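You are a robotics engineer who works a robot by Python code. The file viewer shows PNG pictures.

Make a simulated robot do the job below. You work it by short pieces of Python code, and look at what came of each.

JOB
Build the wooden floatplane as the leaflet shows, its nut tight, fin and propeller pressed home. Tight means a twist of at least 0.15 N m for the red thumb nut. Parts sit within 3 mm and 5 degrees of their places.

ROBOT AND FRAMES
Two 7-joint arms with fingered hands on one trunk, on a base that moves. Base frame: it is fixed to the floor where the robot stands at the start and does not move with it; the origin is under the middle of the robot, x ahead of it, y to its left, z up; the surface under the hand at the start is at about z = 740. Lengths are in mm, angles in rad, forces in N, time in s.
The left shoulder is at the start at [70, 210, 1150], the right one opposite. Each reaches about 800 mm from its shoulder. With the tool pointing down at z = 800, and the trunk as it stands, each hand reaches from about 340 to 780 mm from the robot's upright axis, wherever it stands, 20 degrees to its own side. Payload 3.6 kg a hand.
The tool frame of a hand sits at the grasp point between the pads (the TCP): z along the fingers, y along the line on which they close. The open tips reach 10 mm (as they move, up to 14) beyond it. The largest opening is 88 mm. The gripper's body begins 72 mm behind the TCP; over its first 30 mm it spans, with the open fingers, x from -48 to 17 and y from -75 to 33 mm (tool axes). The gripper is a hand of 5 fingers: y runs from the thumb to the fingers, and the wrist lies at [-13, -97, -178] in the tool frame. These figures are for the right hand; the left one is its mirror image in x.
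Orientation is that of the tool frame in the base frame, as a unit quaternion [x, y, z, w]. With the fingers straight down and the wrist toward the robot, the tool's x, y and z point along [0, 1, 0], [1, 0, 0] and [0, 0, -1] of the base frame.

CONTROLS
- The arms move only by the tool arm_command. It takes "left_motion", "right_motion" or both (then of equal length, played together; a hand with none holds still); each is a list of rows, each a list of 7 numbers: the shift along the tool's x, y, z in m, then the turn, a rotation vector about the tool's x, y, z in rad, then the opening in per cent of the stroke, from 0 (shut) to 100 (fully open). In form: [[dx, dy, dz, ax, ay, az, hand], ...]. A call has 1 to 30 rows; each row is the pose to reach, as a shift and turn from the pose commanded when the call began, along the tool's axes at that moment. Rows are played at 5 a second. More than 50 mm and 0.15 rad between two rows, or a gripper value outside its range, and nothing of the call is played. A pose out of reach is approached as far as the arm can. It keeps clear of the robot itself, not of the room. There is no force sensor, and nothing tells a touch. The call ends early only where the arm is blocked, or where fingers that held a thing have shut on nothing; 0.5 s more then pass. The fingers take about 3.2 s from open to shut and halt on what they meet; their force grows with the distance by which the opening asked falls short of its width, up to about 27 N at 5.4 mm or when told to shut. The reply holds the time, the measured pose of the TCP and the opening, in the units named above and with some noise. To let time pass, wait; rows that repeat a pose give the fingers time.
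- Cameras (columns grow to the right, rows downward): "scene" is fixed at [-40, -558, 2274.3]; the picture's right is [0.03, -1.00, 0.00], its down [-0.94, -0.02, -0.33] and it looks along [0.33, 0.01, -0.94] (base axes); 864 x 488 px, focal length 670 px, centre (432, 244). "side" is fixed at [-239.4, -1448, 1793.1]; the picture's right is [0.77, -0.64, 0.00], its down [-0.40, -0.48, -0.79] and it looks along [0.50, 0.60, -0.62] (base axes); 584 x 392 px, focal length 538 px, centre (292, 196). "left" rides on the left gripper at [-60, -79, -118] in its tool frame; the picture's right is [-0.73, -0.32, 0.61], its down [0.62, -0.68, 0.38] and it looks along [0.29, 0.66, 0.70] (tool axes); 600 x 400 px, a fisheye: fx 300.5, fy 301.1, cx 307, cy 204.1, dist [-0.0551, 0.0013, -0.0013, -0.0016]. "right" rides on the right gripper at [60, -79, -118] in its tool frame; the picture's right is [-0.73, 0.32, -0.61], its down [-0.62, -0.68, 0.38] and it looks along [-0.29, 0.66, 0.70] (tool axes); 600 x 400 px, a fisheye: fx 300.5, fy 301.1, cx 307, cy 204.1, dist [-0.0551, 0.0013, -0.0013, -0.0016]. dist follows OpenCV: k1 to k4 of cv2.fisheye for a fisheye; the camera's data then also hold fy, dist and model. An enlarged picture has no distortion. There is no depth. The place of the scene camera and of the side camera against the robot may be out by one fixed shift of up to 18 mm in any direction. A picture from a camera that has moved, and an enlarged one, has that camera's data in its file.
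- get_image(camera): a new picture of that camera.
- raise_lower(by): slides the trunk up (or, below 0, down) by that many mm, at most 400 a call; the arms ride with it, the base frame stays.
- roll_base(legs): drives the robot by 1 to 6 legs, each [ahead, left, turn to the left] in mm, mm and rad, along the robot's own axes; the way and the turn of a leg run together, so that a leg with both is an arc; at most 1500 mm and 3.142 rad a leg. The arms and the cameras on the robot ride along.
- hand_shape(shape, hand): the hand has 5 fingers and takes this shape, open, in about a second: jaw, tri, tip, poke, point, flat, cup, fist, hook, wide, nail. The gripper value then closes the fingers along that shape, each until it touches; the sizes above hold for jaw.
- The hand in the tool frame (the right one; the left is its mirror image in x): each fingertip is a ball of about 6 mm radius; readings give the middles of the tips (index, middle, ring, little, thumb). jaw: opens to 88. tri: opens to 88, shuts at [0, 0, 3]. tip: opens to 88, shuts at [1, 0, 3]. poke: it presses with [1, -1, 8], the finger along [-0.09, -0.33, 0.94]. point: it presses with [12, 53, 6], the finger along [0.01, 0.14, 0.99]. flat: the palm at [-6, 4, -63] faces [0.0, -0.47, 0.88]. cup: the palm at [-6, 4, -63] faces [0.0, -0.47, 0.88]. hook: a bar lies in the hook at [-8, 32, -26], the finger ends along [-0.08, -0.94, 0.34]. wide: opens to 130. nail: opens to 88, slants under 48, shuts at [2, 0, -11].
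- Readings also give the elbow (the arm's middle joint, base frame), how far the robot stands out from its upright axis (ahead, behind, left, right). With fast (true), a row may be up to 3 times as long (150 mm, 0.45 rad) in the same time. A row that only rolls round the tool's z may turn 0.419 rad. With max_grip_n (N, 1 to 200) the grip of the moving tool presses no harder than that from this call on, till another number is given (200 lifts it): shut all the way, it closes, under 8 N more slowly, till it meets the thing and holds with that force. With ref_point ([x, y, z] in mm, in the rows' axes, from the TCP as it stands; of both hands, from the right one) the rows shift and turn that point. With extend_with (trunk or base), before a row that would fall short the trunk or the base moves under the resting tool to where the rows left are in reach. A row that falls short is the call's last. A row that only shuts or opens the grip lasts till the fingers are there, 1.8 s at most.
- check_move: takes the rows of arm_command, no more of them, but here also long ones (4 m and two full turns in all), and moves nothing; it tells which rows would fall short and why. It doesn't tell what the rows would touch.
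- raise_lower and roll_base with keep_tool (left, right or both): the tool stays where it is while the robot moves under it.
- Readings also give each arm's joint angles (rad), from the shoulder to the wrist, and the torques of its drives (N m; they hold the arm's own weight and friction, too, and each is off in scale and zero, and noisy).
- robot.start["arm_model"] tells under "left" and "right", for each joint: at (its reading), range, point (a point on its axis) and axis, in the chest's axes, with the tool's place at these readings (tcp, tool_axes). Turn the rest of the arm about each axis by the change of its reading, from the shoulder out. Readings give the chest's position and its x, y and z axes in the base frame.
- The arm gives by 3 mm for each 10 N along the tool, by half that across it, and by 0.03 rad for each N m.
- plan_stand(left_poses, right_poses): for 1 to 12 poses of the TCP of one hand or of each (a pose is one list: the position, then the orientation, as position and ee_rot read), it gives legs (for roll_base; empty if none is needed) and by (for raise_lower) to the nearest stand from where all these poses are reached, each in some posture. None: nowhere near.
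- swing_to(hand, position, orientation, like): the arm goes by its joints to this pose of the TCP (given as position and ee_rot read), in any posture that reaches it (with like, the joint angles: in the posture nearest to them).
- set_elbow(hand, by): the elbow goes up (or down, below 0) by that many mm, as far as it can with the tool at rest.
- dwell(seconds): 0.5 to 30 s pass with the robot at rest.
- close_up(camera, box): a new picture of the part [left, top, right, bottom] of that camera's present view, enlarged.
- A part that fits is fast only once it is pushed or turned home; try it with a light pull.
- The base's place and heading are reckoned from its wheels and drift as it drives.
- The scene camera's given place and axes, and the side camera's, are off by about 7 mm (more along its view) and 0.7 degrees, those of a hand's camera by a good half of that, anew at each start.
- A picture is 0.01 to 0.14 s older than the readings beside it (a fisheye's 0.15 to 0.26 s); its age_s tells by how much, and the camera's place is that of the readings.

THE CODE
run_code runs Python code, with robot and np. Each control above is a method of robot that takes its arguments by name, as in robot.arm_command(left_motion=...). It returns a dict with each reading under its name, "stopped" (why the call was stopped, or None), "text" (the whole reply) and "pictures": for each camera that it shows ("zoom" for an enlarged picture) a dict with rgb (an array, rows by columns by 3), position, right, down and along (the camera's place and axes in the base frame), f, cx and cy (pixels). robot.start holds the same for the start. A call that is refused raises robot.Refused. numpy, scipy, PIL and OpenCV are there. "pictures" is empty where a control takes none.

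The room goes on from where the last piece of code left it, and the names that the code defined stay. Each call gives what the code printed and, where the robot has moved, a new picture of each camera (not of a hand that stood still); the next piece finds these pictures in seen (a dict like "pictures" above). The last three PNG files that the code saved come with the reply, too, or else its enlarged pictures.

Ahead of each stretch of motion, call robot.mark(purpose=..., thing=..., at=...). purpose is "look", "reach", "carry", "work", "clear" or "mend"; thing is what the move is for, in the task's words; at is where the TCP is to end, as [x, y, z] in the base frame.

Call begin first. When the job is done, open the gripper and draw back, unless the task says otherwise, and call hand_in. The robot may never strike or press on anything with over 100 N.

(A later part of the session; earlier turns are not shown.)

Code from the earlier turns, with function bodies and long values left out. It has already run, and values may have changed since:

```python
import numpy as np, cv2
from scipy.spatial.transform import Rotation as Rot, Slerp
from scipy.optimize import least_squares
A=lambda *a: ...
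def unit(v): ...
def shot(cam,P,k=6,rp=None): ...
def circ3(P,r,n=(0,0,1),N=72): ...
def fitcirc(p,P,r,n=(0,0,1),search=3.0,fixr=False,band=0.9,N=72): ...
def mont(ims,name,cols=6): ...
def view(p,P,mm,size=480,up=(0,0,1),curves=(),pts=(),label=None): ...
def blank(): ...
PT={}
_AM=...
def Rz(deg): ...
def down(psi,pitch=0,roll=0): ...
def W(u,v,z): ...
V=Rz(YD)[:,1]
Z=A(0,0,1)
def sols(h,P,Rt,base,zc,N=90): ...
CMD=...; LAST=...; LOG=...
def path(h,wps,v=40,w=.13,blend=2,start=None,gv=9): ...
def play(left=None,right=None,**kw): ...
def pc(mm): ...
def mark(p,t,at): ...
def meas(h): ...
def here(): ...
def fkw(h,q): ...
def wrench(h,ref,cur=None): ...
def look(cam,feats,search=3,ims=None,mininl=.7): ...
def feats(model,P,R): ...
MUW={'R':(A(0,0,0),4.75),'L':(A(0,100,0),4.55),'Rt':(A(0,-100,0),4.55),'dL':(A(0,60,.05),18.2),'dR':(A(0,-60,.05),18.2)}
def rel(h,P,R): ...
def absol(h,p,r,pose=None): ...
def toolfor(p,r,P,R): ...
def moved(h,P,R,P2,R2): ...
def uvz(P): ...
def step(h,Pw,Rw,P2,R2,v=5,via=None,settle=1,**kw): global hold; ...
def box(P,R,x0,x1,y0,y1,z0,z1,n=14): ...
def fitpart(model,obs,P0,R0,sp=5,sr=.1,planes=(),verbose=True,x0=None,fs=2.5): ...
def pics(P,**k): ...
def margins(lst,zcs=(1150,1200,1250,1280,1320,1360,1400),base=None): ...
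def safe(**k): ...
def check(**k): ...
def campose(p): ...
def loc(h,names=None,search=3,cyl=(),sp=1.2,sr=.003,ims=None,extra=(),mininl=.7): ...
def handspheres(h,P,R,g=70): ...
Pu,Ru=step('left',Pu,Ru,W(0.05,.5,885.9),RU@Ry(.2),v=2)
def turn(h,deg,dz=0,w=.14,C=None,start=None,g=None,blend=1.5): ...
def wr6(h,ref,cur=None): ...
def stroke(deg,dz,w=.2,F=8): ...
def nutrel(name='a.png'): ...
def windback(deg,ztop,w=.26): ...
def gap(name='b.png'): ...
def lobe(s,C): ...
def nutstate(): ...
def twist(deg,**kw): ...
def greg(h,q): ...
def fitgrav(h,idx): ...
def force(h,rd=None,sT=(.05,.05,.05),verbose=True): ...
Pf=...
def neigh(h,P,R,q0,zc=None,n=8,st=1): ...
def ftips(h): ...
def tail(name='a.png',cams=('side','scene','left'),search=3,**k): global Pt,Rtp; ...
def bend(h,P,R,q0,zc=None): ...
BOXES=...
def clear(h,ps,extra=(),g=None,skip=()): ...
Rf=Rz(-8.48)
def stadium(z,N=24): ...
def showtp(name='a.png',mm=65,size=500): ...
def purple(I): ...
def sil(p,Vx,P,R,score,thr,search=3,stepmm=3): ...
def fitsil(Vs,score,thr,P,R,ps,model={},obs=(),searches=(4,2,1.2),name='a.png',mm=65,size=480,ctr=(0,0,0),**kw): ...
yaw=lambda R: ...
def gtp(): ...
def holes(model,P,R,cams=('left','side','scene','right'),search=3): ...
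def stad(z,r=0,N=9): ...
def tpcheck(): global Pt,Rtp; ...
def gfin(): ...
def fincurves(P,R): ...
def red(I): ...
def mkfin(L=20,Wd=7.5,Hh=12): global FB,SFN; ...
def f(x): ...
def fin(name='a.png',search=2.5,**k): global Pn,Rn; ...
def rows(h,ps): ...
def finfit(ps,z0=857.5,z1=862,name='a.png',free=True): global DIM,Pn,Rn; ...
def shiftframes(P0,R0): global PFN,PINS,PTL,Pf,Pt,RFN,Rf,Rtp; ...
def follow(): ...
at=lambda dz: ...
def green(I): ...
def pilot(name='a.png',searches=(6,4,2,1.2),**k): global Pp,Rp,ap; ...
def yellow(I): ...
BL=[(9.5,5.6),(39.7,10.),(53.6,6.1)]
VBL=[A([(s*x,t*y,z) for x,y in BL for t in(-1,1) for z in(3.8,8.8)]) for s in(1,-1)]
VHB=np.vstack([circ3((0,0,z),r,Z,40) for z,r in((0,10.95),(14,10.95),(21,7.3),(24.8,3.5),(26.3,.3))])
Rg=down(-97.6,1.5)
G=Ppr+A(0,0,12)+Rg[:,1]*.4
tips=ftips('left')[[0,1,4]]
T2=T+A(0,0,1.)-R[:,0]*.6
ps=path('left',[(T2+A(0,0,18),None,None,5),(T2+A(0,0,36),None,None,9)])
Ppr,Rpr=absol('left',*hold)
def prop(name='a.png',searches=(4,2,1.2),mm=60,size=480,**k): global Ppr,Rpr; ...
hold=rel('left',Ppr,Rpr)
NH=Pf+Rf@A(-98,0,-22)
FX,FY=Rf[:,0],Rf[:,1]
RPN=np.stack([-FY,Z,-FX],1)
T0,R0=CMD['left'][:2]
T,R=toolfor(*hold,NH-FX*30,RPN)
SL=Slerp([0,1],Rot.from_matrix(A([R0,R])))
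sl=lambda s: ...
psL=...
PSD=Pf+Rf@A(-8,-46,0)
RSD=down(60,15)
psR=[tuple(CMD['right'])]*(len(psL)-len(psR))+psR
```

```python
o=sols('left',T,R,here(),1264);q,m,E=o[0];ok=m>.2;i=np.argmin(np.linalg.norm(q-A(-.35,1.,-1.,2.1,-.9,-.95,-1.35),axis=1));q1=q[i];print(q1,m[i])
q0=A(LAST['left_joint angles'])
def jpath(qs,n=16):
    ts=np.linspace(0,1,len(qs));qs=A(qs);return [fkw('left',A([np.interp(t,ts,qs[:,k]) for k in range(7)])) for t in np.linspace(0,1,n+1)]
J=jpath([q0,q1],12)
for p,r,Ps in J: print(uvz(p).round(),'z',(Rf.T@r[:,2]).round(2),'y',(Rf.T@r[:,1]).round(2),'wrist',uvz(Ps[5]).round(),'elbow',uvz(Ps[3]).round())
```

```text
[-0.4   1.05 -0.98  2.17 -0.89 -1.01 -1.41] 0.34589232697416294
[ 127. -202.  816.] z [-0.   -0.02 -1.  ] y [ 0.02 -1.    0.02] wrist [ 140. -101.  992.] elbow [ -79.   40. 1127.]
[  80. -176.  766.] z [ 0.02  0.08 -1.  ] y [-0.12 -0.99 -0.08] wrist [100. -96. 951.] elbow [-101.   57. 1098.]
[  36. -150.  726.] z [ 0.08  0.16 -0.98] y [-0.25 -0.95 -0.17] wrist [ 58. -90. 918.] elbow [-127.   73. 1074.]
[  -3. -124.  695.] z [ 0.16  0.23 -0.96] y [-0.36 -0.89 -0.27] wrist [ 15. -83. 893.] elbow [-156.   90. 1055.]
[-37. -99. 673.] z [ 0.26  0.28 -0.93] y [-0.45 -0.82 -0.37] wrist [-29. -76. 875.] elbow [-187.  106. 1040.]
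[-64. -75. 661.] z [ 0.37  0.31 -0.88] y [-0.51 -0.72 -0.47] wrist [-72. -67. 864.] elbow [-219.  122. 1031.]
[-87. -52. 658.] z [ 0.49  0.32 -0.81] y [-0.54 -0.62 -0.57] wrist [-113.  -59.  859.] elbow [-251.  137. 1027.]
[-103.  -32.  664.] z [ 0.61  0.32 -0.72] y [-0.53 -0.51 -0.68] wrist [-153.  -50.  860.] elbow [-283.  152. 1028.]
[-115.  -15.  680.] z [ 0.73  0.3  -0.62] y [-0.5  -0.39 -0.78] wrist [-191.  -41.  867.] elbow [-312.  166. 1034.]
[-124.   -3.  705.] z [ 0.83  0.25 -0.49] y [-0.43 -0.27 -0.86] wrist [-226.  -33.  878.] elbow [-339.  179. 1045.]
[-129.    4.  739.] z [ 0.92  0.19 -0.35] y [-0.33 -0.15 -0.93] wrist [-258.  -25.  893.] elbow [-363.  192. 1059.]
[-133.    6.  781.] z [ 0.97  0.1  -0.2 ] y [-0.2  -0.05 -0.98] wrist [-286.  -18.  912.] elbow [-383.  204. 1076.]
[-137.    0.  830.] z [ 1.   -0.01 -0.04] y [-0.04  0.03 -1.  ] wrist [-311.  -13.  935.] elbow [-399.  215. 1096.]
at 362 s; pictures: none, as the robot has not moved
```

```python
EX=[((x,0,6),10) for x in(-48,0,48)]+[((0,0,22),5),((0,25,-30),15),((35,10,-50),22)]
SP=[(c,r) for c,r in handspheres('left',np.zeros(3),np.eye(3),20)]+[(A(c),r) for c,r in EX];SC=A([s[0] for s in SP]);SR=A([s[1] for s in SP])
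BX=A(list(BOXES.values())+[(-110,140,-225,-190,753,772)]).reshape(-1,3,2);rg=_AM['left'][5];N=10
def cost(x):
    Q=np.vstack([q0,x.reshape(-1,7),q1]);out=[];Pp_=[]
    for i,q in enumerate(Q):
        p,r,Ps=fkw('left',q);Pp_.append(p)
        if 0<i<N:
            X=(p+SC@r.T-Pf*A(1,1,0))@Rf;d=np.linalg.norm(X[:,None]-np.clip(X[:,None],BX[:,:,0],BX[:,:,1]),axis=2)-SR[:,None]
            out+=[np.maximum(0,38-d).ravel()/8,np.maximum(0,.25-np.minimum(q-rg[:,0],rg[:,1]-q))*15,[max(0,q[5]+.35)*10,max(0,835-p[2])/10]]
    Pp_=A(Pp_);return np.concatenate(out+[np.diff(Q,axis=0).ravel()*1.5,np.diff(Q,2,axis=0).ravel()*3,np.diff(Pp_,axis=0).ravel()/60,np.diff(Pp_,2,axis=0).ravel()/30])
x0=np.linspace(q0,q1,N+1);x0[:,0]+=.6*np.sin(np.linspace(0,np.pi,N+1));x0[:,3]+=.5*np.sin(np.linspace(0,np.pi,N+1))
s=least_squares(cost,x0[1:-1].ravel(),max_nfev=60);Q=np.vstack([q0,s.x.reshape(-1,7),q1]);print(s.cost)
wps=[]
for q in Q:
    p,r,Ps=fkw('left',q);wps.append((p,r,None));print(q,uvz(p).round(),'z',(Rf.T@r[:,2]).round(2),'wrist',uvz(Ps[5]).round())
psL=path('left',wps[1:-1]+[(T-FX*5,R,None,14),(T,R,None,5)],v=26,w=.125)
clear('left',psL,extra=EX,g=20)
psR=path('right',[(PSD-V*40+A(0,0,35),RSD,0,30),(PSD+A(0,0,12),RSD,0,16)]);psR=[tuple(CMD['right'])]*(len(psL)-len(psR))+psR
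print([round(min(np.linalg.norm(a-b)-ra-rb for a,ra in handspheres('left',*l[:2])+[(l[0],55)] for b,rb in handspheres('right',*r[:2])+[(r[0],30)])) for l,r in zip(psL,psR)])
check(left=psL,right=psR)
```

```text
7.892117402688114
[ 1.1   0.34 -1.67  0.95  2.07 -0.8  -1.32] [ 127. -202.  816.] z [-0.   -0.02 -1.  ] wrist [ 140. -101.  992.]
[ 1.08  0.43 -1.58  1.32  1.59 -0.86 -1.46] [ 102. -216.  840.] z [ 0.35  0.02 -0.94] wrist [  95. -141. 1028.]
[ 1.01  0.51 -1.52  1.66  1.11 -0.93 -1.59] [  76. -228.  863.] z [ 0.66 -0.11 -0.74] wrist [  27. -164. 1049.]
[ 0.88  0.59 -1.49  1.93  0.64 -1.   -1.71] [  50. -236.  886.] z [ 0.84 -0.28 -0.47] wrist [ -47. -167. 1051.]
[ 0.71  0.64 -1.48  2.12  0.18 -1.06 -1.81] [  21. -236.  907.] z [ 0.9  -0.39 -0.21] wrist [-114. -161. 1039.]
[ 0.51  0.69 -1.46  2.22 -0.24 -1.11 -1.88] [  -9. -225.  924.] z [ 0.91 -0.42 -0.  ] wrist [-171. -152. 1022.]
[ 0.31  0.74 -1.43  2.27 -0.6  -1.15 -1.9 ] [ -39. -199.  930.] z [ 0.91 -0.39  0.13] wrist [-219. -140. 1003.]
[ 0.11  0.81 -1.37  2.27 -0.87 -1.16 -1.89] [ -67. -159.  926.] z [ 0.92 -0.34  0.2 ] wrist [-257. -119.  982.]
[-0.08  0.9  -1.27  2.27 -1.03 -1.16 -1.82] [ -93. -111.  913.] z [ 0.94 -0.29  0.19] wrist [-287.  -88.  967.]
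[-0.26  1.   -1.14  2.25 -1.04 -1.13 -1.68] [-118.  -57.  884.] z [ 0.97 -0.2   0.12] wrist [-308.  -50.  954.]
[-0.4   1.05 -0.98  2.17 -0.89 -1.01 -1.41] [-137.    0.  830.] z [ 1.   -0.01 -0.04] wrist [-311.  -13.  935.]
clear {'uw': (34.4, 18, 8), 'fus': (11.2, 32, 11), 'flL': (36.0, 36, 8), 'flR': (33.2, 36, 10), 'mat': (38.5, 36, 12)}
[166, 157, 145, 134, 124, 115, 106, 98, 89, 83, 77, 73, 70, 70, 71, 74, 71, 64, 60, 58, 63, 76, 96, 112, 116, 115, 115, 115, 112, 105, 96, 89, 85, 85, 84, 79, 75]
check 37 every row is in reach
at 362 s; pictures: scene, side
```

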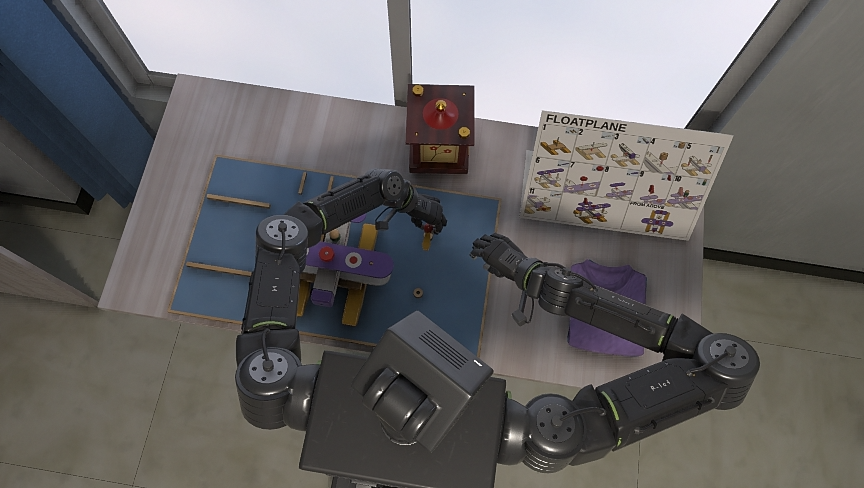

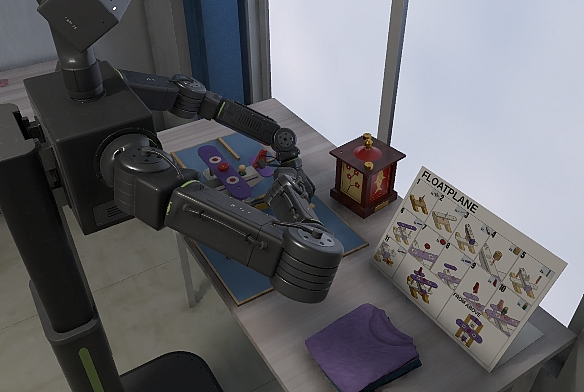

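```python
NOSE0=pics(NH,side=6,scene=6)
wps[-2]=(wps[-2][0]-FX*9,wps[-2][1],None);wps[-3]=(wps[-3][0]-FX*4,wps[-3][1],None)
psL=path('left',wps[1:-1]+[(T-FX*6,R,None,20),(T,R,None,6)],v=30,w=.143)
psR=path('right',[(PSD-V*40+A(0,0,35),RSD,0,30),(PSD+A(0,0,12),RSD,0,16)]);psR=[tuple(CMD['right'])]*(len(psL)-len(psR))+psR
clear('left',psL,extra=EX,g=20)
mark('carry','propeller',T+FX*30);safe(left=psL+[psL[-1]],right=psR+[psR[-1]])
follow();loc('right',search=5,sp=2.5);NH=Pf+Rf@A(-98,0,-22)
Ppr,Rpr=absol('left',*hold)
mont([view(p,NH-FX*20,60,450,curves=[circ3(NH,4.3,FX,16),Ppr+VHB@Rpr.T,box(Pf,Rf,-98,-70,-22,22,-44,0)],label=p['cam'])[0] for p in pics(NH-FX*20,left=2,right=3,scene=6,side=6)],'a.png',2);blank();print(LAST['left_fingertips'])
```

```text
clear {'uw': (34.1, 17, 8), 'fus': (14.5, 27, 11), 'flL': (36.0, 31, 8), 'flR': (33.2, 31, 10), 'mat': (38.5, 31, 12)}
check 33 every row is in reach
left P [ 293.71 -304.67  830.95] ypr [137.77 -86.08 -33.69] err [-2.   -1.96  0.66] [ 0.43  0.46 -0.1 ] w 16.8 q [-0.05  1.1  -1.4   2.16 -0.86 -1.17 -1.28] zc 1265.2 t 370.2
right P [ 418.13 -367.23  909.55] ypr [60.14 14.79  0.24] err [-1.57 -0.49  0.05] [-0.07  0.3   0.2 ] w 0.3 q [ 1.18  0.1  -1.83  1.61  0.46 -0.56  0.89] zc 1265.2 t 370.2
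scene L[-0.16  0.01  0.  ] dL[-0.08  0.02  0.  ]
part P [ 434.03 -321.06  887.  ] yaw,pitch,roll [-8.71  0.   -0.  ] holes 0.01 edges 0/0 sd [0.24 0.07 0.02] [0.01 0.01 0.17]
[  0.85   1.24 887.  ]
right loc [-0.62  1.46  0.  ] [-0.06  0.01  0.3 ] res 0.04 uL uR udL udR
[[-5.8, 14.0, 3.4], [7.5, 13.0, 2.5], [20.9, -3.8, -55.4], [31.2, -4.7, -59.1], [-0.9, -13.8, 1.5]]
at 380 s; pictures: scene, right, left, side, a.png, z.png
```

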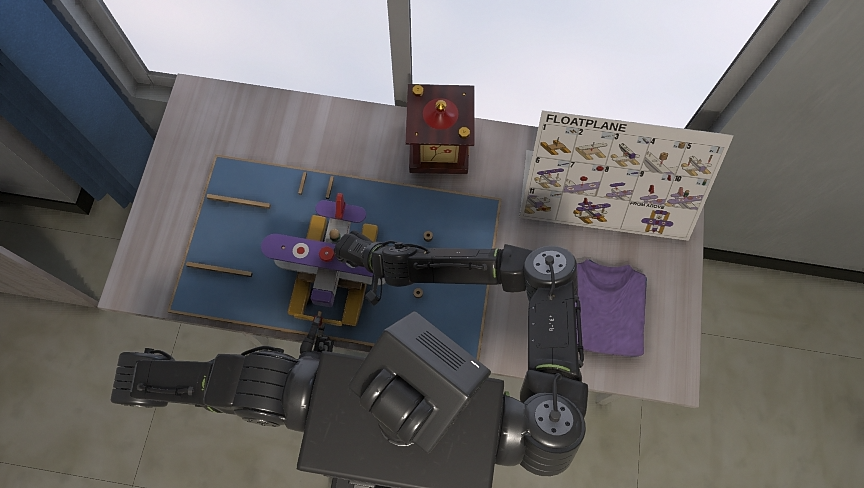

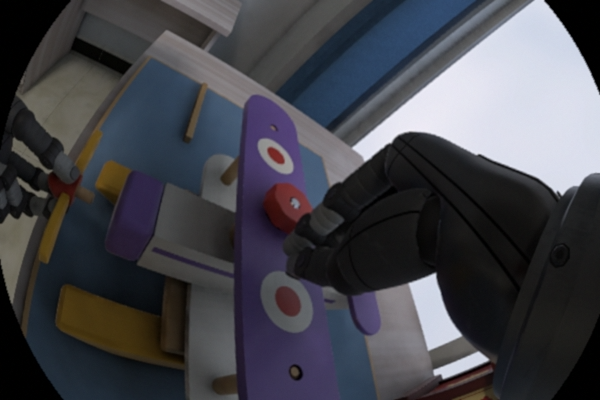

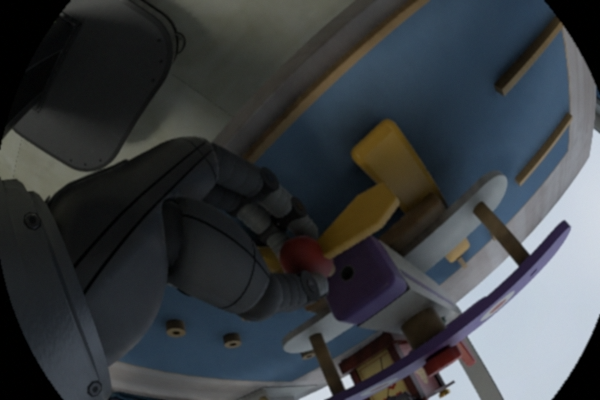

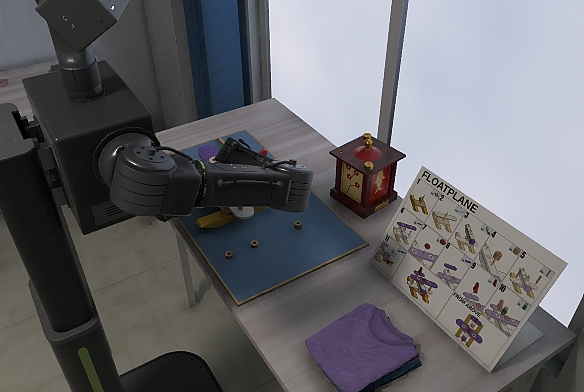

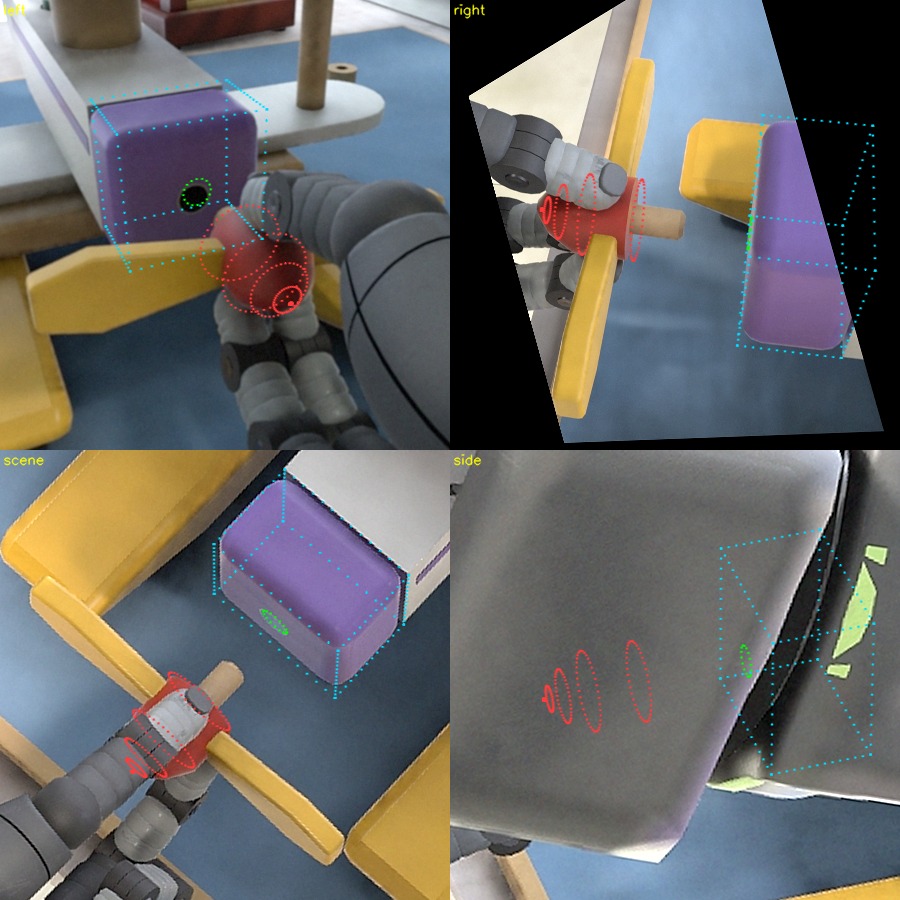

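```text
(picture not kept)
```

```python
P0_,R0_=Pu.copy(),Ru.copy();Pu=A(433.93,-321.06,887.);Ru=Rz(-8.84);shiftframes(P0_,R0_)
def setmarks():
    for k,m in(('uL','L'),('uR','Rt'),('udL','dL'),('udR','dR')): PT[k]=Pu+Ru@MUW[m][0]
setmarks();NH=Pf+Rf@A(-98,0,-22);FX,FY=Rf[:,0],Rf[:,1];print(Pf,yaw(Rf),NH)
loc('right',search=3,sp=2);loc('left',['hoF','hoN'],search=6,sp=2.5)
ps=pics(NH-FX*10,left=4,right=4,scene=6)
mont([view(p,NH-FX*10,32,560,label=p['cam'],up=Z if p['cam']!='scene' else FX,curves=[box(Pf,Rf,-82,-70,-22,22,-44,0,6)],pts=[NH])[0] for p in ps+NOSE0[:1]],'a.png',2);blank()
```

```text
[ 434.11 -322.35  850.52] -8.186569765345077 [ 337.1  -308.4   828.52]
right loc [-0.06  0.06 -0.16] [ 0.05 -0.01 -0.07] res 0.04 uL uR udL udR
left loc [ 0.48 -2.16 -0.14] [0.03 0.42 0.12] res 0.06 hoF hoN
at 380 s; pictures: a.png, z.png
```

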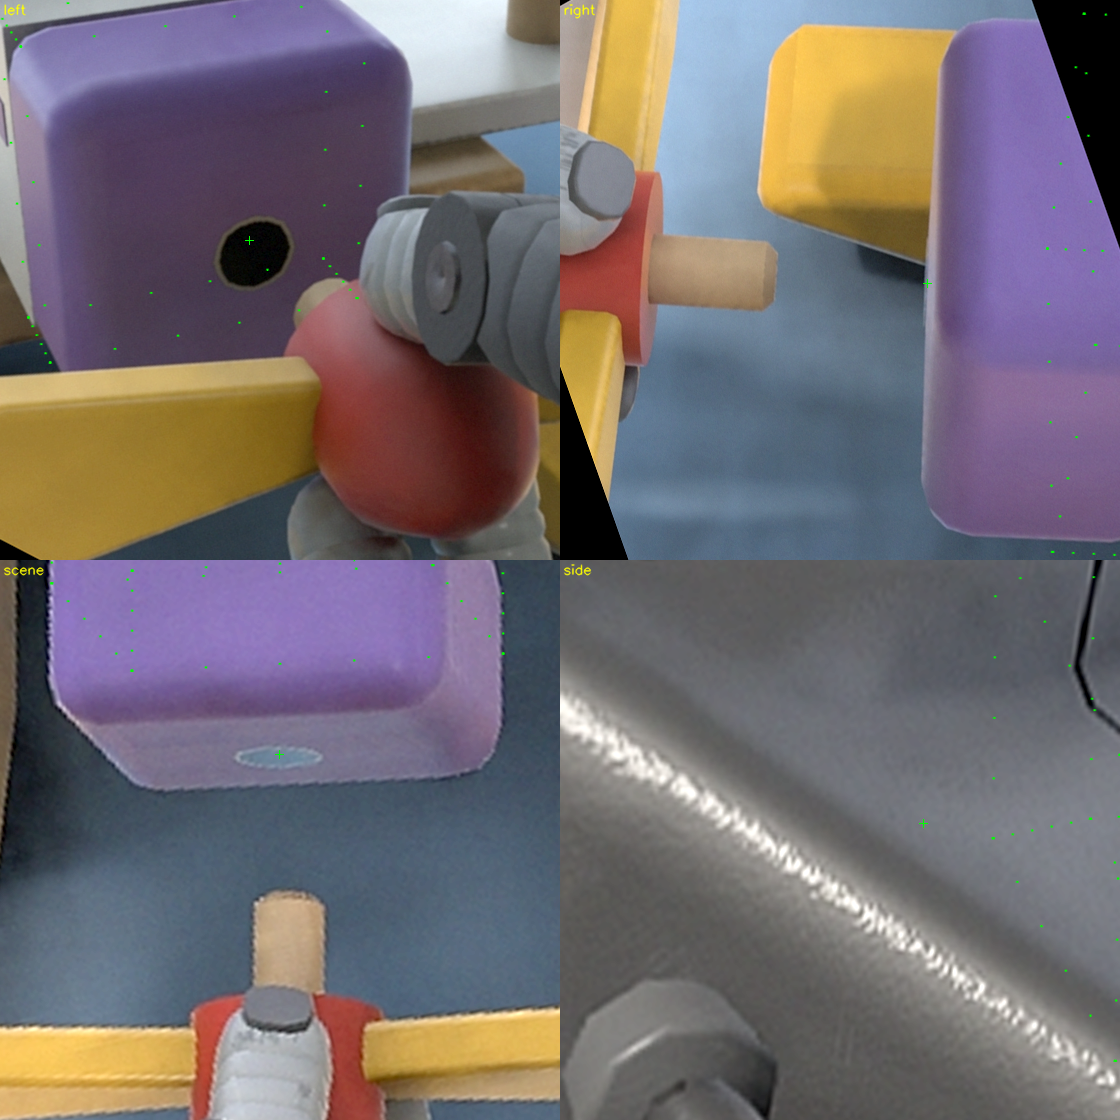

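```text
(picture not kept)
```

```python
def wood(I): return np.where(red(I)<.42,(I[...,0]-I[...,2])/(I.sum(-1)/3+10),0)
VSH=np.vstack([circ3((0,0,z),r,Z,40) for z,r in((0,4),(-13,4),(-14,3))])
def rbox(x0,x1,y0,y1,z0,z1,r):
    S=A([(np.cos(a)*np.cos(b),np.sin(a)*np.cos(b),np.sin(b)) for a in np.linspace(0,np.pi/2,6) for b in np.linspace(0,np.pi/2,6)])
    return np.vstack([A(x,y,z)+(S*r-r)*A(sx,sy,sz) for x,sx in((x0,-1),(x1,1)) for y,sy in((y0,-1),(y1,1)) for z,sz in((z0,-1),(z1,1))])
VCW=rbox(0,28,-22,22,-22,22,4.5)
def cowl(p):
    """sideways offset of the cowl in this picture, from its two long outline edges"""
    pl=[(m,q,n) for m,q,n in sil(p,VCW,NH,Rf,purple,.06,2.5,1) if abs(n@FX)<.1 and 5<m[0]<17]
    n0=unit(np.cross(NH-campose(p)[0],FX));d=[[(q-NH-Rf@m)@n0 for m,q,n in pl if n@n0*s>0] for s in(1,-1)]
    print(p['cam'],'cowl edges',[(len(x),round(float(np.median(x)),2) if x else None) for x in d],'n',Rf.T@n0)
    return n0*(np.median(d[0])+np.median(d[1]))/2 if d[0] and d[1] else n0*0
def prop(name='a.png',searches=(4,2,1),left=False):
    global Ppr,Rpr
    ps=pics(Ppr,right=2.2,scene=6);pz=pics(NH-FX*12,right=4,scene=6);off=[cowl(p) for p in pz];P0,R0=Ppr,Rpr;P,R=P0,R0
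    for it,se in enumerate(searches):
        pls=[sum([sil(p,Vx,P+o,R,yellow,.25,se,4) for Vx in VBL],[])+sil(z,VHB,P+o,R,red,.45,se,1.2)+sil(z,VSH,P+o,R,wood,.12,min(se,2),.6) for p,z,o in zip(ps,pz,off)]
        pls=[[(m,q-o,n) for m,q,n in pl if m[2]<14.1] for pl,o in zip(pls,off)]
        P,R=fitpart({},[],P0,R0,planes=sum(pls,[]),verbose=it==len(searches)-1,sr=.04)
    Ppr,Rpr=P,R;p_,r_=rel('left',P,R);print('in hand',p_,-r_[:,2]*57.3)
    print('hub',Rf.T@(P-NH),'tip',Rf.T@(P-R[:,2]*14-NH),'dir',-Rf.T@R[:,2]*57.3,'blade slope',R[2,0]*57.3)
    if name: mont([view(p,P,mm,480,up=Z if p['cam']!='scene' else FX,curves=[A([q+o for m,q,n in pl if abs((P+R@m-q)@n)<.25] or [P]),A([q+o for m,q,n in pl if abs((P+R@m-q)@n)>=.25] or [P])],pts=[NH+o],label=p['cam'])[0] for p,pl,o,mm in zip(ps+pz,pls*2,off*2,(60,60,30,30))],name,2)
Ppr,Rpr=absol('left',*hold);prop();blank();print(Ppr)
```

```text
right cowl edges [(12, 0.2), (2, -1.04)] n [-0.   -0.82 -0.58]
scene cowl edges [(12, 0.52), (12, -1.15)] n [-0.   -0.98 -0.2 ]
part P [ 305.92 -305.74  831.06] yaw,pitch,roll [-98.35   0.48  87.76] holes None edges 194/249 sd [0.02 0.03 0.06] [0.18 0.19 0.05]
in hand [-0.58 -1.43  9.69] [ 0.04 -0.92 57.29]
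hub [-31.24  -1.81   2.54] tip [-17.25  -1.85   1.99] dir [57.26 -0.15 -2.24] blade slope -0.4761709352858619
[ 305.92 -305.74  831.06]
at 380 s; pictures: a.png, z.png
```

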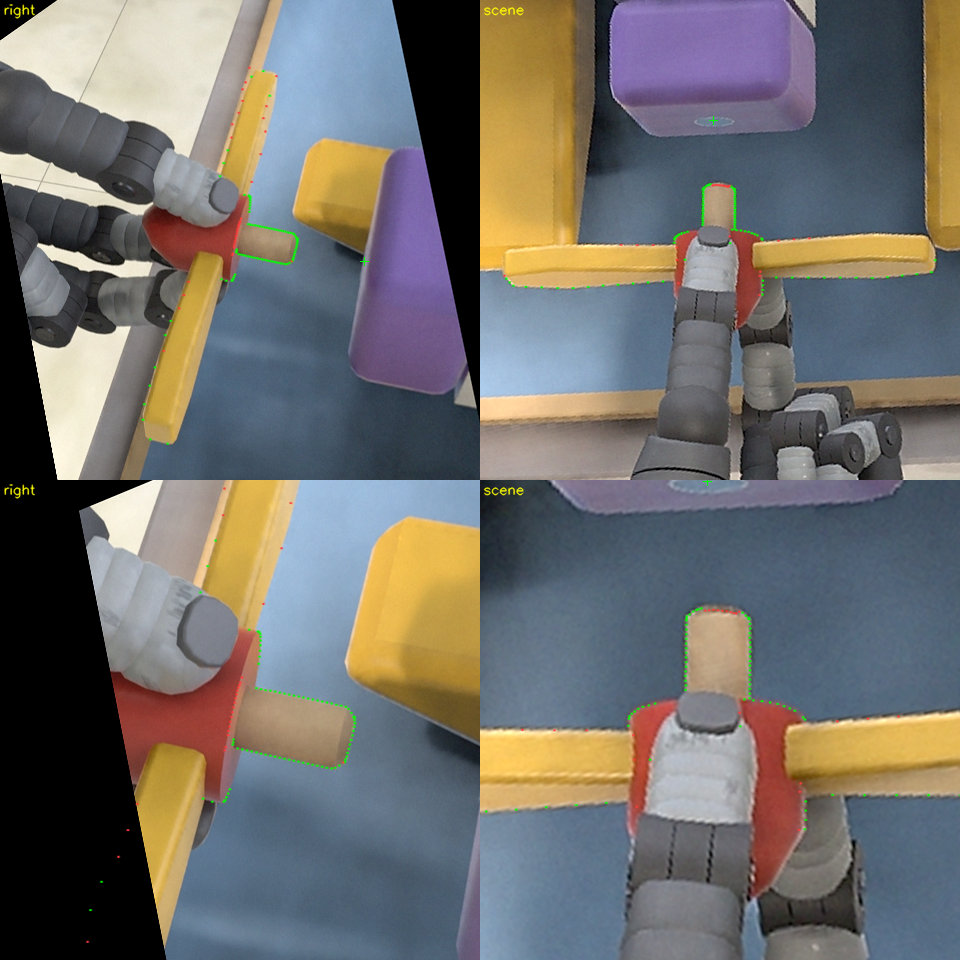

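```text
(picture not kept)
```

```python
VCW=rbox(0,28,-22.3,22.3,-22.3,22.3,3.3)
def wood(I): return np.where((red(I)<.42)&(I[...,1]>I[...,2]),(I[...,0]-I[...,2])/(I.sum(-1)/3+10),0)
def decal(p):
    Q,rr,inl=fitcirc(p,NH,4.3 if p['cam']=='left' else 4.6,FX,search=3 if p['cam']=='left' else .9,band=.5);c=campose(p)[0];d=unit(Q-c);o=Q-NH;o=o-d*(o@d);print(p['cam'],'decal',Rf.T@o,round(rr,2),round(inl,2));return o
def prop(name='a.png',searches=(3,1.5,1),offL=None):
    global Ppr,Rpr,OFF
    ps=pics(Ppr,right=2.2,scene=6,left=2);pz=pics(Ppr+FX*14,right=4,scene=6,left=4);P0,R0=Ppr,Rpr;P,R=P0,R0
    OFF=off=[cowl(shot('right',NH+FX*5,3.5)),cowl(shot('scene',NH,6)),decal(shot('left',NH,6)) if offL is None else offL]
    for it,se in enumerate(searches):
        pls=[sum([sil(p,Vx,P+o,R,yellow,.25,se,5) for Vx in VBL],[])+sil(z,VHB,P+o,R,red,.45,se,1.2)+sil(z,VSH,P+o,R,wood,.12,min(se,1.5),.6) for p,z,o in zip(ps,pz,off)]
        pls=[[(m,q-o,n) for m,q,n in pl if m[2]<14.1] for pl,o in zip(pls,off)]
        P,R=fitpart({},[],P0,R0,planes=sum(pls,[]),verbose=it==len(searches)-1,sr=.04)
    Ppr,Rpr=P,R;p_,r_=rel('left',P,R);print('in hand',p_,-r_[:,2]*57.3)
    print('hub',Rf.T@(P-NH),'tip',Rf.T@(P-R[:,2]*14-NH),'dir',-Rf.T@R[:,2]*57.3,'blade slope',R[2,0]*57.3)
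    if name: mont([view(p,P-R[:,2]*8,mm,440,up=Z if p['cam']!='scene' else FX,curves=[A([q+o for m,q,n in pl if abs((P+R@m-q)@n)<.25] or [P]),A([q+o for m,q,n in pl if abs((P+R@m-q)@n)>=.25] or [P]),circ3(P+o-R[:,2]*13,4,R[:,2],16)],pts=[NH+o],label=p['cam'])[0] for p,pl,o,mm in zip(ps+pz,pls*2,off*2,(60,60,60,22,22,22))],name,3)
decal(shot('scene',NH,6));prop();blank()
```

```text
scene decal [-0.31  0.15 -0.04] 5.25 0.76
right cowl edges [(12, -0.62), (12, -0.2)] n [-0.   -0.82 -0.58]
scene cowl edges [(12, -0.05), (12, -0.55)] n [-0.   -0.98 -0.2 ]
left decal [-1.   -0.32 -1.44] 4.48 1.0
part P [ 305.89 -305.77  831.15] yaw,pitch,roll [-98.28   1.74  87.89] holes None edges 214/274 sd [0.02 0.02 0.04] [0.11 0.17 0.05]
in hand [-0.55 -1.52  9.66] [-0.08 -1.05 57.29]
hub [-31.27  -1.84   2.62] tip [-17.28  -1.85   2.11] dir [57.26 -0.03 -2.11] blade slope -1.7371621387567853
at 380 s; pictures: a.png, z.png
```

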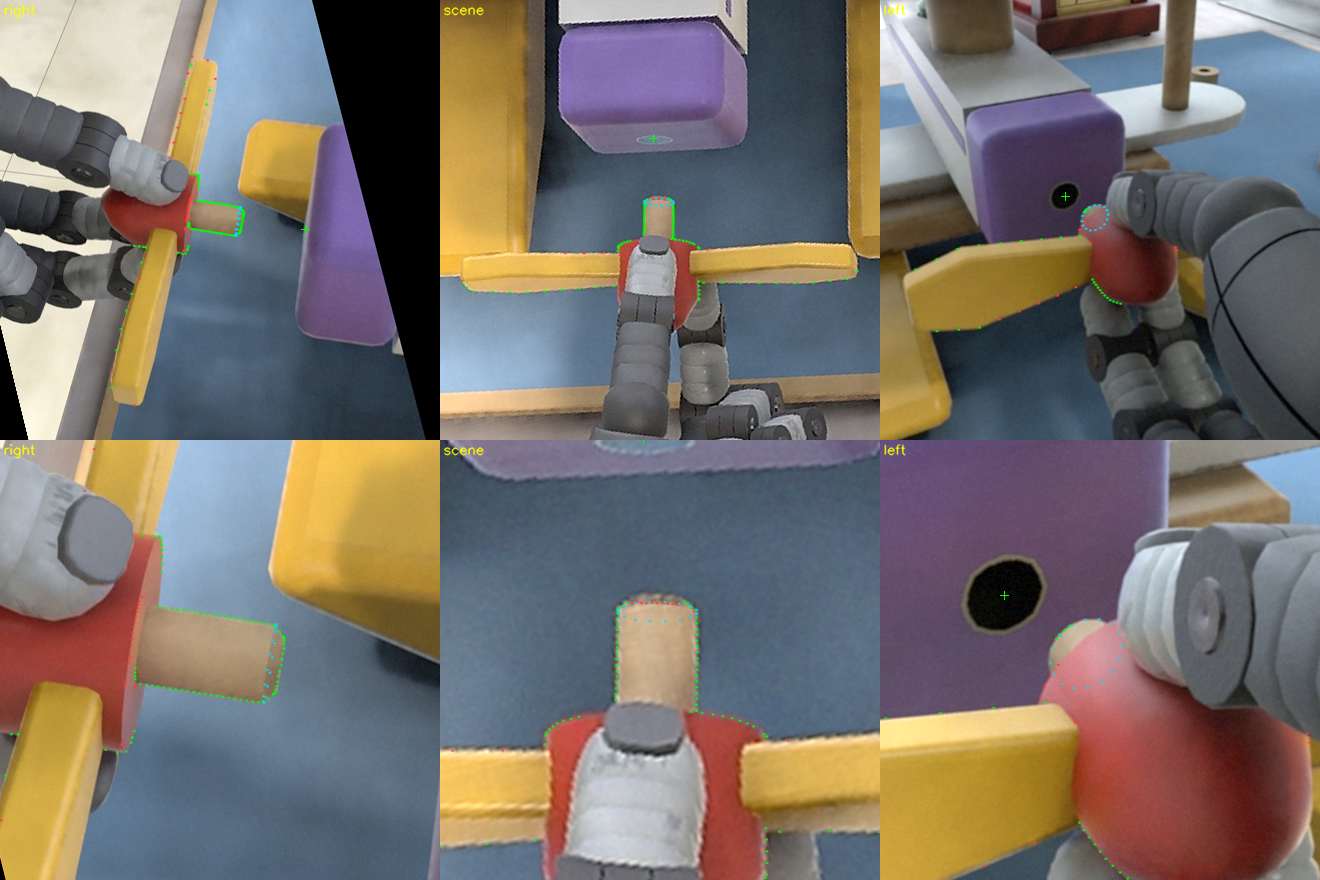

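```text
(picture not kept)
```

```python
refR=LOG[-1];hold=rel('left',Ppr,Rpr);CMD['left'][0]=CMD['left'][0]-OFF[2];hold=rel('left',Ppr,Rpr)
T,R=moved('left',Ppr,Rpr,NH-FX*16.7,RPN)
tp=ftips('right');print((tp-Pf)@Rf+A(0,0,850.5))
TR,RR=CMD['right'][:2];dz=tp[:,2].min()-6-887;PRS=A(PSD[0],PSD[1],TR[2]-dz);print(dz)
psL=path('left',[(T,R,None,3)]);psR=path('right',[(PRS+A(0,0,1),None,None,5),(PRS-A(0,0,9)+RR[:,2]*A(1,1,0)*3,None,None,2.5)])
mark('work','propeller',T+FX*17);safe(left=psL+[psL[-1]],right=psR+[psR[-1]])
wrench('right',refR);force('left');print(LAST['right_fingertips'])
PRC=[x.copy() if hasattr(x,'copy') else x for x in CMD['right']]
def locR():
    P,R=meas('right');CMD['right'][0]=P+A(1,1.9,0);CMD['right'][1]=R;loc('right',['uL','uR','udL'],search=4,sp=2.5,sr=.006)
def nose():
    global NH
    P0,R0=Pu.copy(),Ru.copy();o=look('scene',feats(MUW,Pu,Ru));return o
nose();locR();Ppr,Rpr=absol('left',*hold)
mont([view(p,NH-FX*10,32,480,label=p['cam'],up=Z if p['cam']!='scene' else FX,pts=[NH])[0] for p in pics(NH-FX*10,left=4,right=4,scene=6)],'a.png');blank()
```

```text
[[-11.43 -38.93 906.43]
 [  0.36 -45.02 907.53]
 [ 13.93 -50.68 909.32]
 [ 24.96 -56.51 919.41]
 [ -8.82 -48.37 906.62]]
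13.455743859195763
check 10 every row is in reach
left P [ 309.31 -305.11  828.35] ypr [143.98 -88.59 -27.66] err [-2.59 -0.17 -0.3 ] [ 0.63  0.11 -0.11] w 15.2 q [-0.03  1.1  -1.38  2.12 -0.88 -1.12 -1.23] zc 1265.5 t 383.1
right P [ 418.33 -368.23  894.55] ypr [60.27 15.07  0.06] err [-1.76 -2.16  7.66] [0.1  0.01 0.06] w 0.3 q [ 1.14  0.09 -1.83  1.57  0.44 -0.53  0.88] zc 1265.5 t 383.1
dtau [-4.83  2.82 -7.61 -3.52  0.22 -1.03 -0.15] F on hand [-4.17 -7.03 21.43]
on left hand: F(u,v,z) [-4.43  0.46  1.77] T [-0.01 -0.03 -0.02] sd [0.77 0.39 0.64 0.05]
[[4.5, 3.4, 3.9], [-8.6, 4.2, 3.9], [-23.4, 2.6, 0.7], [-35.8, 3.9, -9.4], [-1.9, -0.1, 1.8]]
scene L[-0.08  0.12  0.  ] dL[0.   0.14 0.  ]
right loc [-0.87 -0.28  0.16] [ 0.16 -0.02  0.06] res 0.02 uL uR udL
at 383 s; pictures: scene, right, left, side, a.png, z.png
```

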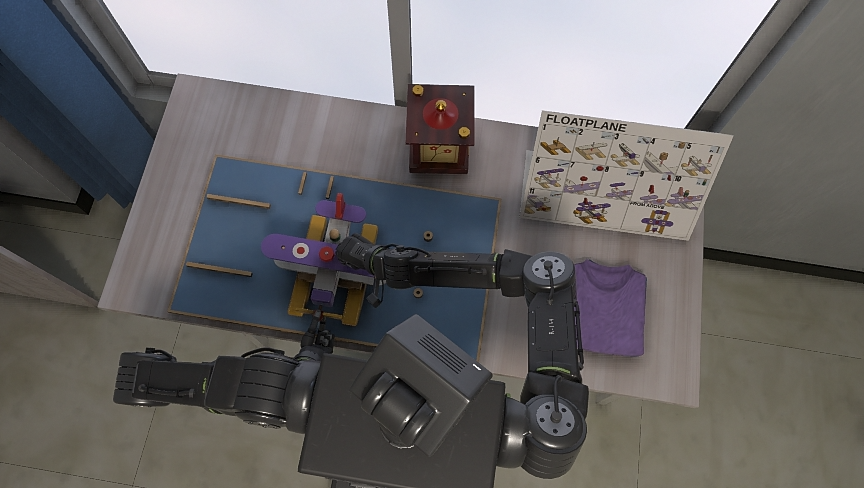

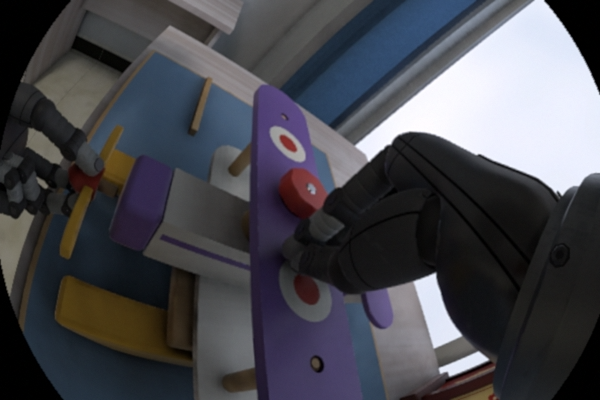

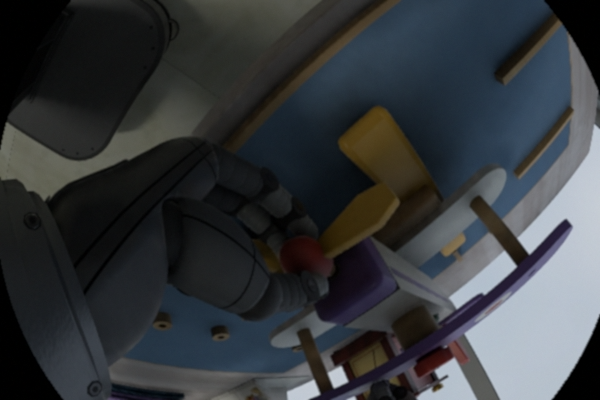

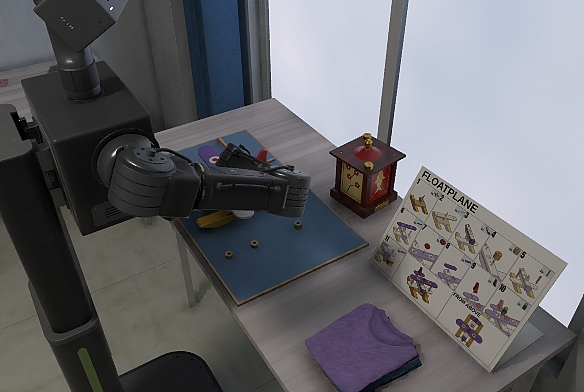

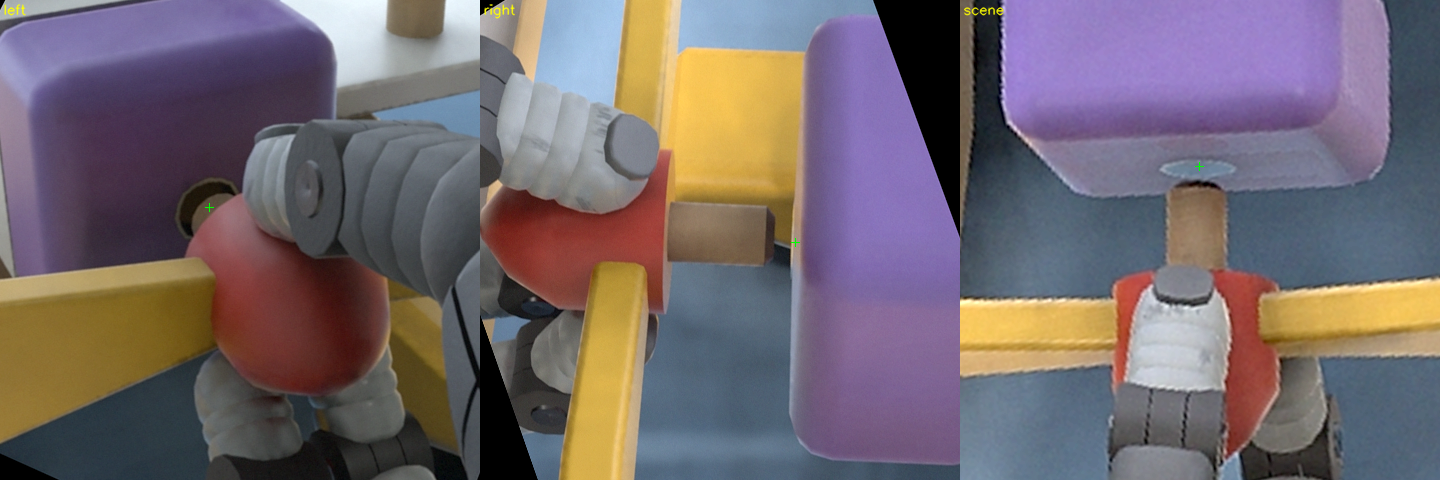

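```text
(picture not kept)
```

```python
def decal(p):
    Q,rr,inl=fitcirc(p,NH,4.48,FX,search=1.2,band=.4,fixr=True);c=campose(p)[0];d=unit(Q-c);o=Q-NH;o=o-d*(o@d);print(p['cam'],'decal',Rf.T@o,round(rr,2),round(inl,2));return o
prop();blank();refL=LOG[-1];F0L=(force('left',LOG[-1])+force('left',LOG[-2]))/2
```

```text
right cowl edges [(12, -0.74), (12, -0.2)] n [-0.   -0.79 -0.62]
scene cowl edges [(12, -0.1), (12, -0.6)] n [-0.   -0.98 -0.2 ]
left decal [-0.16  0.14 -0.38] 4.48 0.58
part P [ 320.58 -305.97  829.26] yaw,pitch,roll [-98.54  -0.68  89.31] holes None edges 156/222 sd [0.02 0.03 0.05] [0.13 0.2  0.05]
in hand [-0.24 -0.76  8.73] [ 0.29 -0.37 57.3 ]
hub [-16.7    0.05   0.73] tip [-2.7  -0.03  0.56] dir [57.29 -0.36 -0.69] blade slope 0.6779666354492557
on left hand: F(u,v,z) [-4.43  0.46  1.77] T [-0.01 -0.03 -0.02] sd [0.77 0.39 0.64 0.05]
on left hand: F(u,v,z) [-3.71  0.12  1.31] T [ 0.02 -0.01 -0.02] sd [0.76 0.39 0.64 0.04]
at 383 s; pictures: a.png, z.png
```

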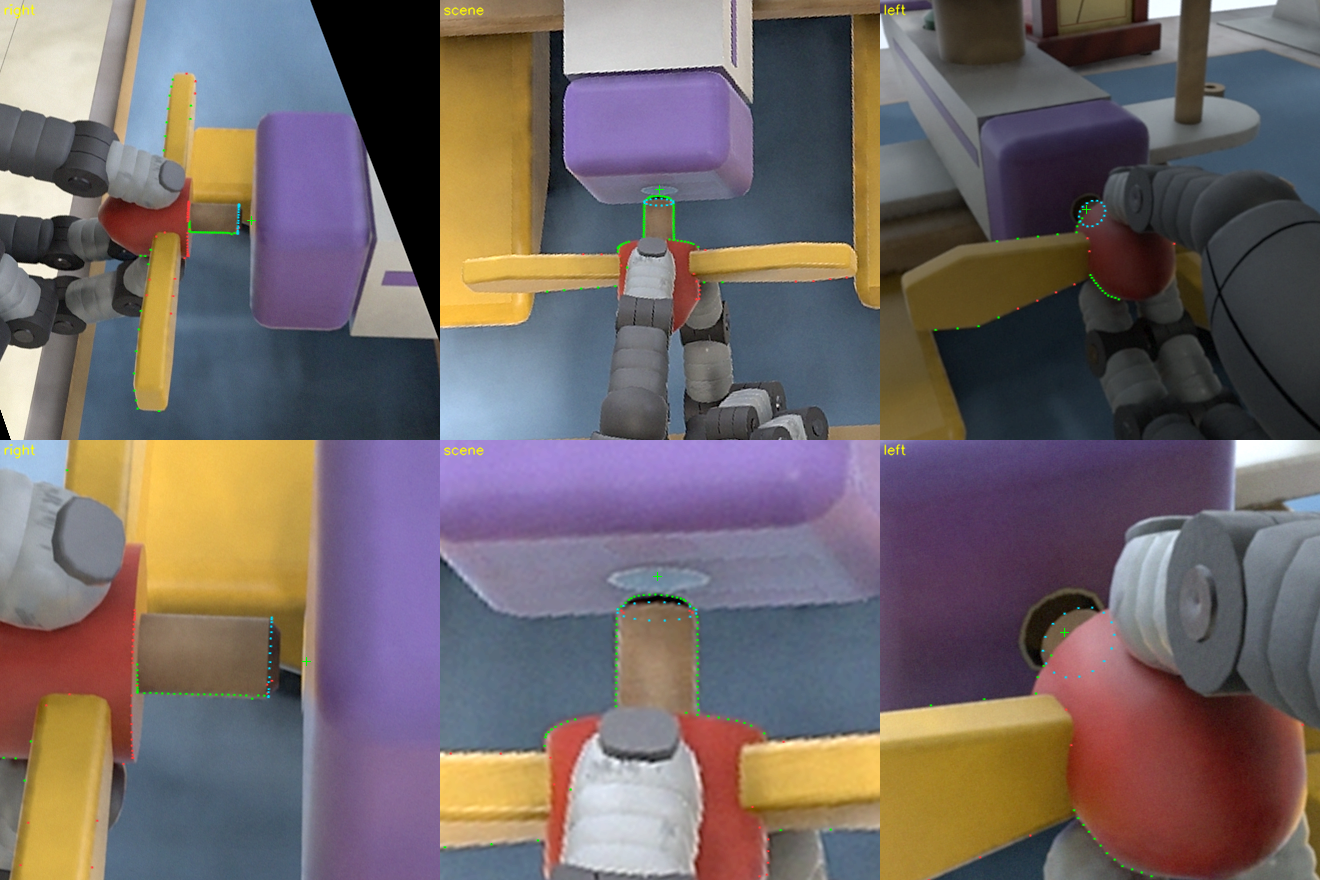

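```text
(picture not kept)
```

```python
def dF(): w=force('left',verbose=False)-F0L;print('force on left (fuselage axes)',Rf.T@w[:3]);return w
Ppr,Rpr=step('left',Ppr,Rpr,NH-FX*7,RPN,v=1.6,via=-FX*8.3);dF();nose();locR()
prop(offL=OFF[2]);blank()
```

```text
left P [ 319.21 -305.64  827.75] ypr [ 82.15 -89.14 -89.94] err [-2.29  0.79 -0.07] [ 0.09 -0.38 -0.02] w 15.1 q [-0.02  1.08 -1.37  2.1  -0.88 -1.12 -1.23] zc 1265.5 t 385.7
force on left (fuselage axes) [ 0.89 -0.59 -1.56]
scene L[0.1  0.29 0.  ] dL[0.16 0.31 0.  ]
right loc [-1.59 -0.84  0.23] [ 0.03 -0.    0.08] res 0.05 uL uR udL
right cowl edges [(12, -0.79), (12, -0.25)] n [-0.   -0.78 -0.62]
scene cowl edges [(12, -0.45), (12, -0.95)] n [-0.   -0.98 -0.2 ]
part P [ 330.33 -307.39  828.75] yaw,pitch,roll [-98.03  -1.03  91.01] holes None edges 123/161 sd [0.03 0.03 0.05] [0.15 0.24 0.05]
in hand [-0.27 -0.99  8.87] [ 0.11 -1.37 57.28]
hub [-6.85  0.03  0.22] tip [7.15 0.08 0.47] dir [57.29  0.18  1.01] blade slope 1.0282041617968662
at 386 s; pictures: scene, left, side, a.png, z.png
```

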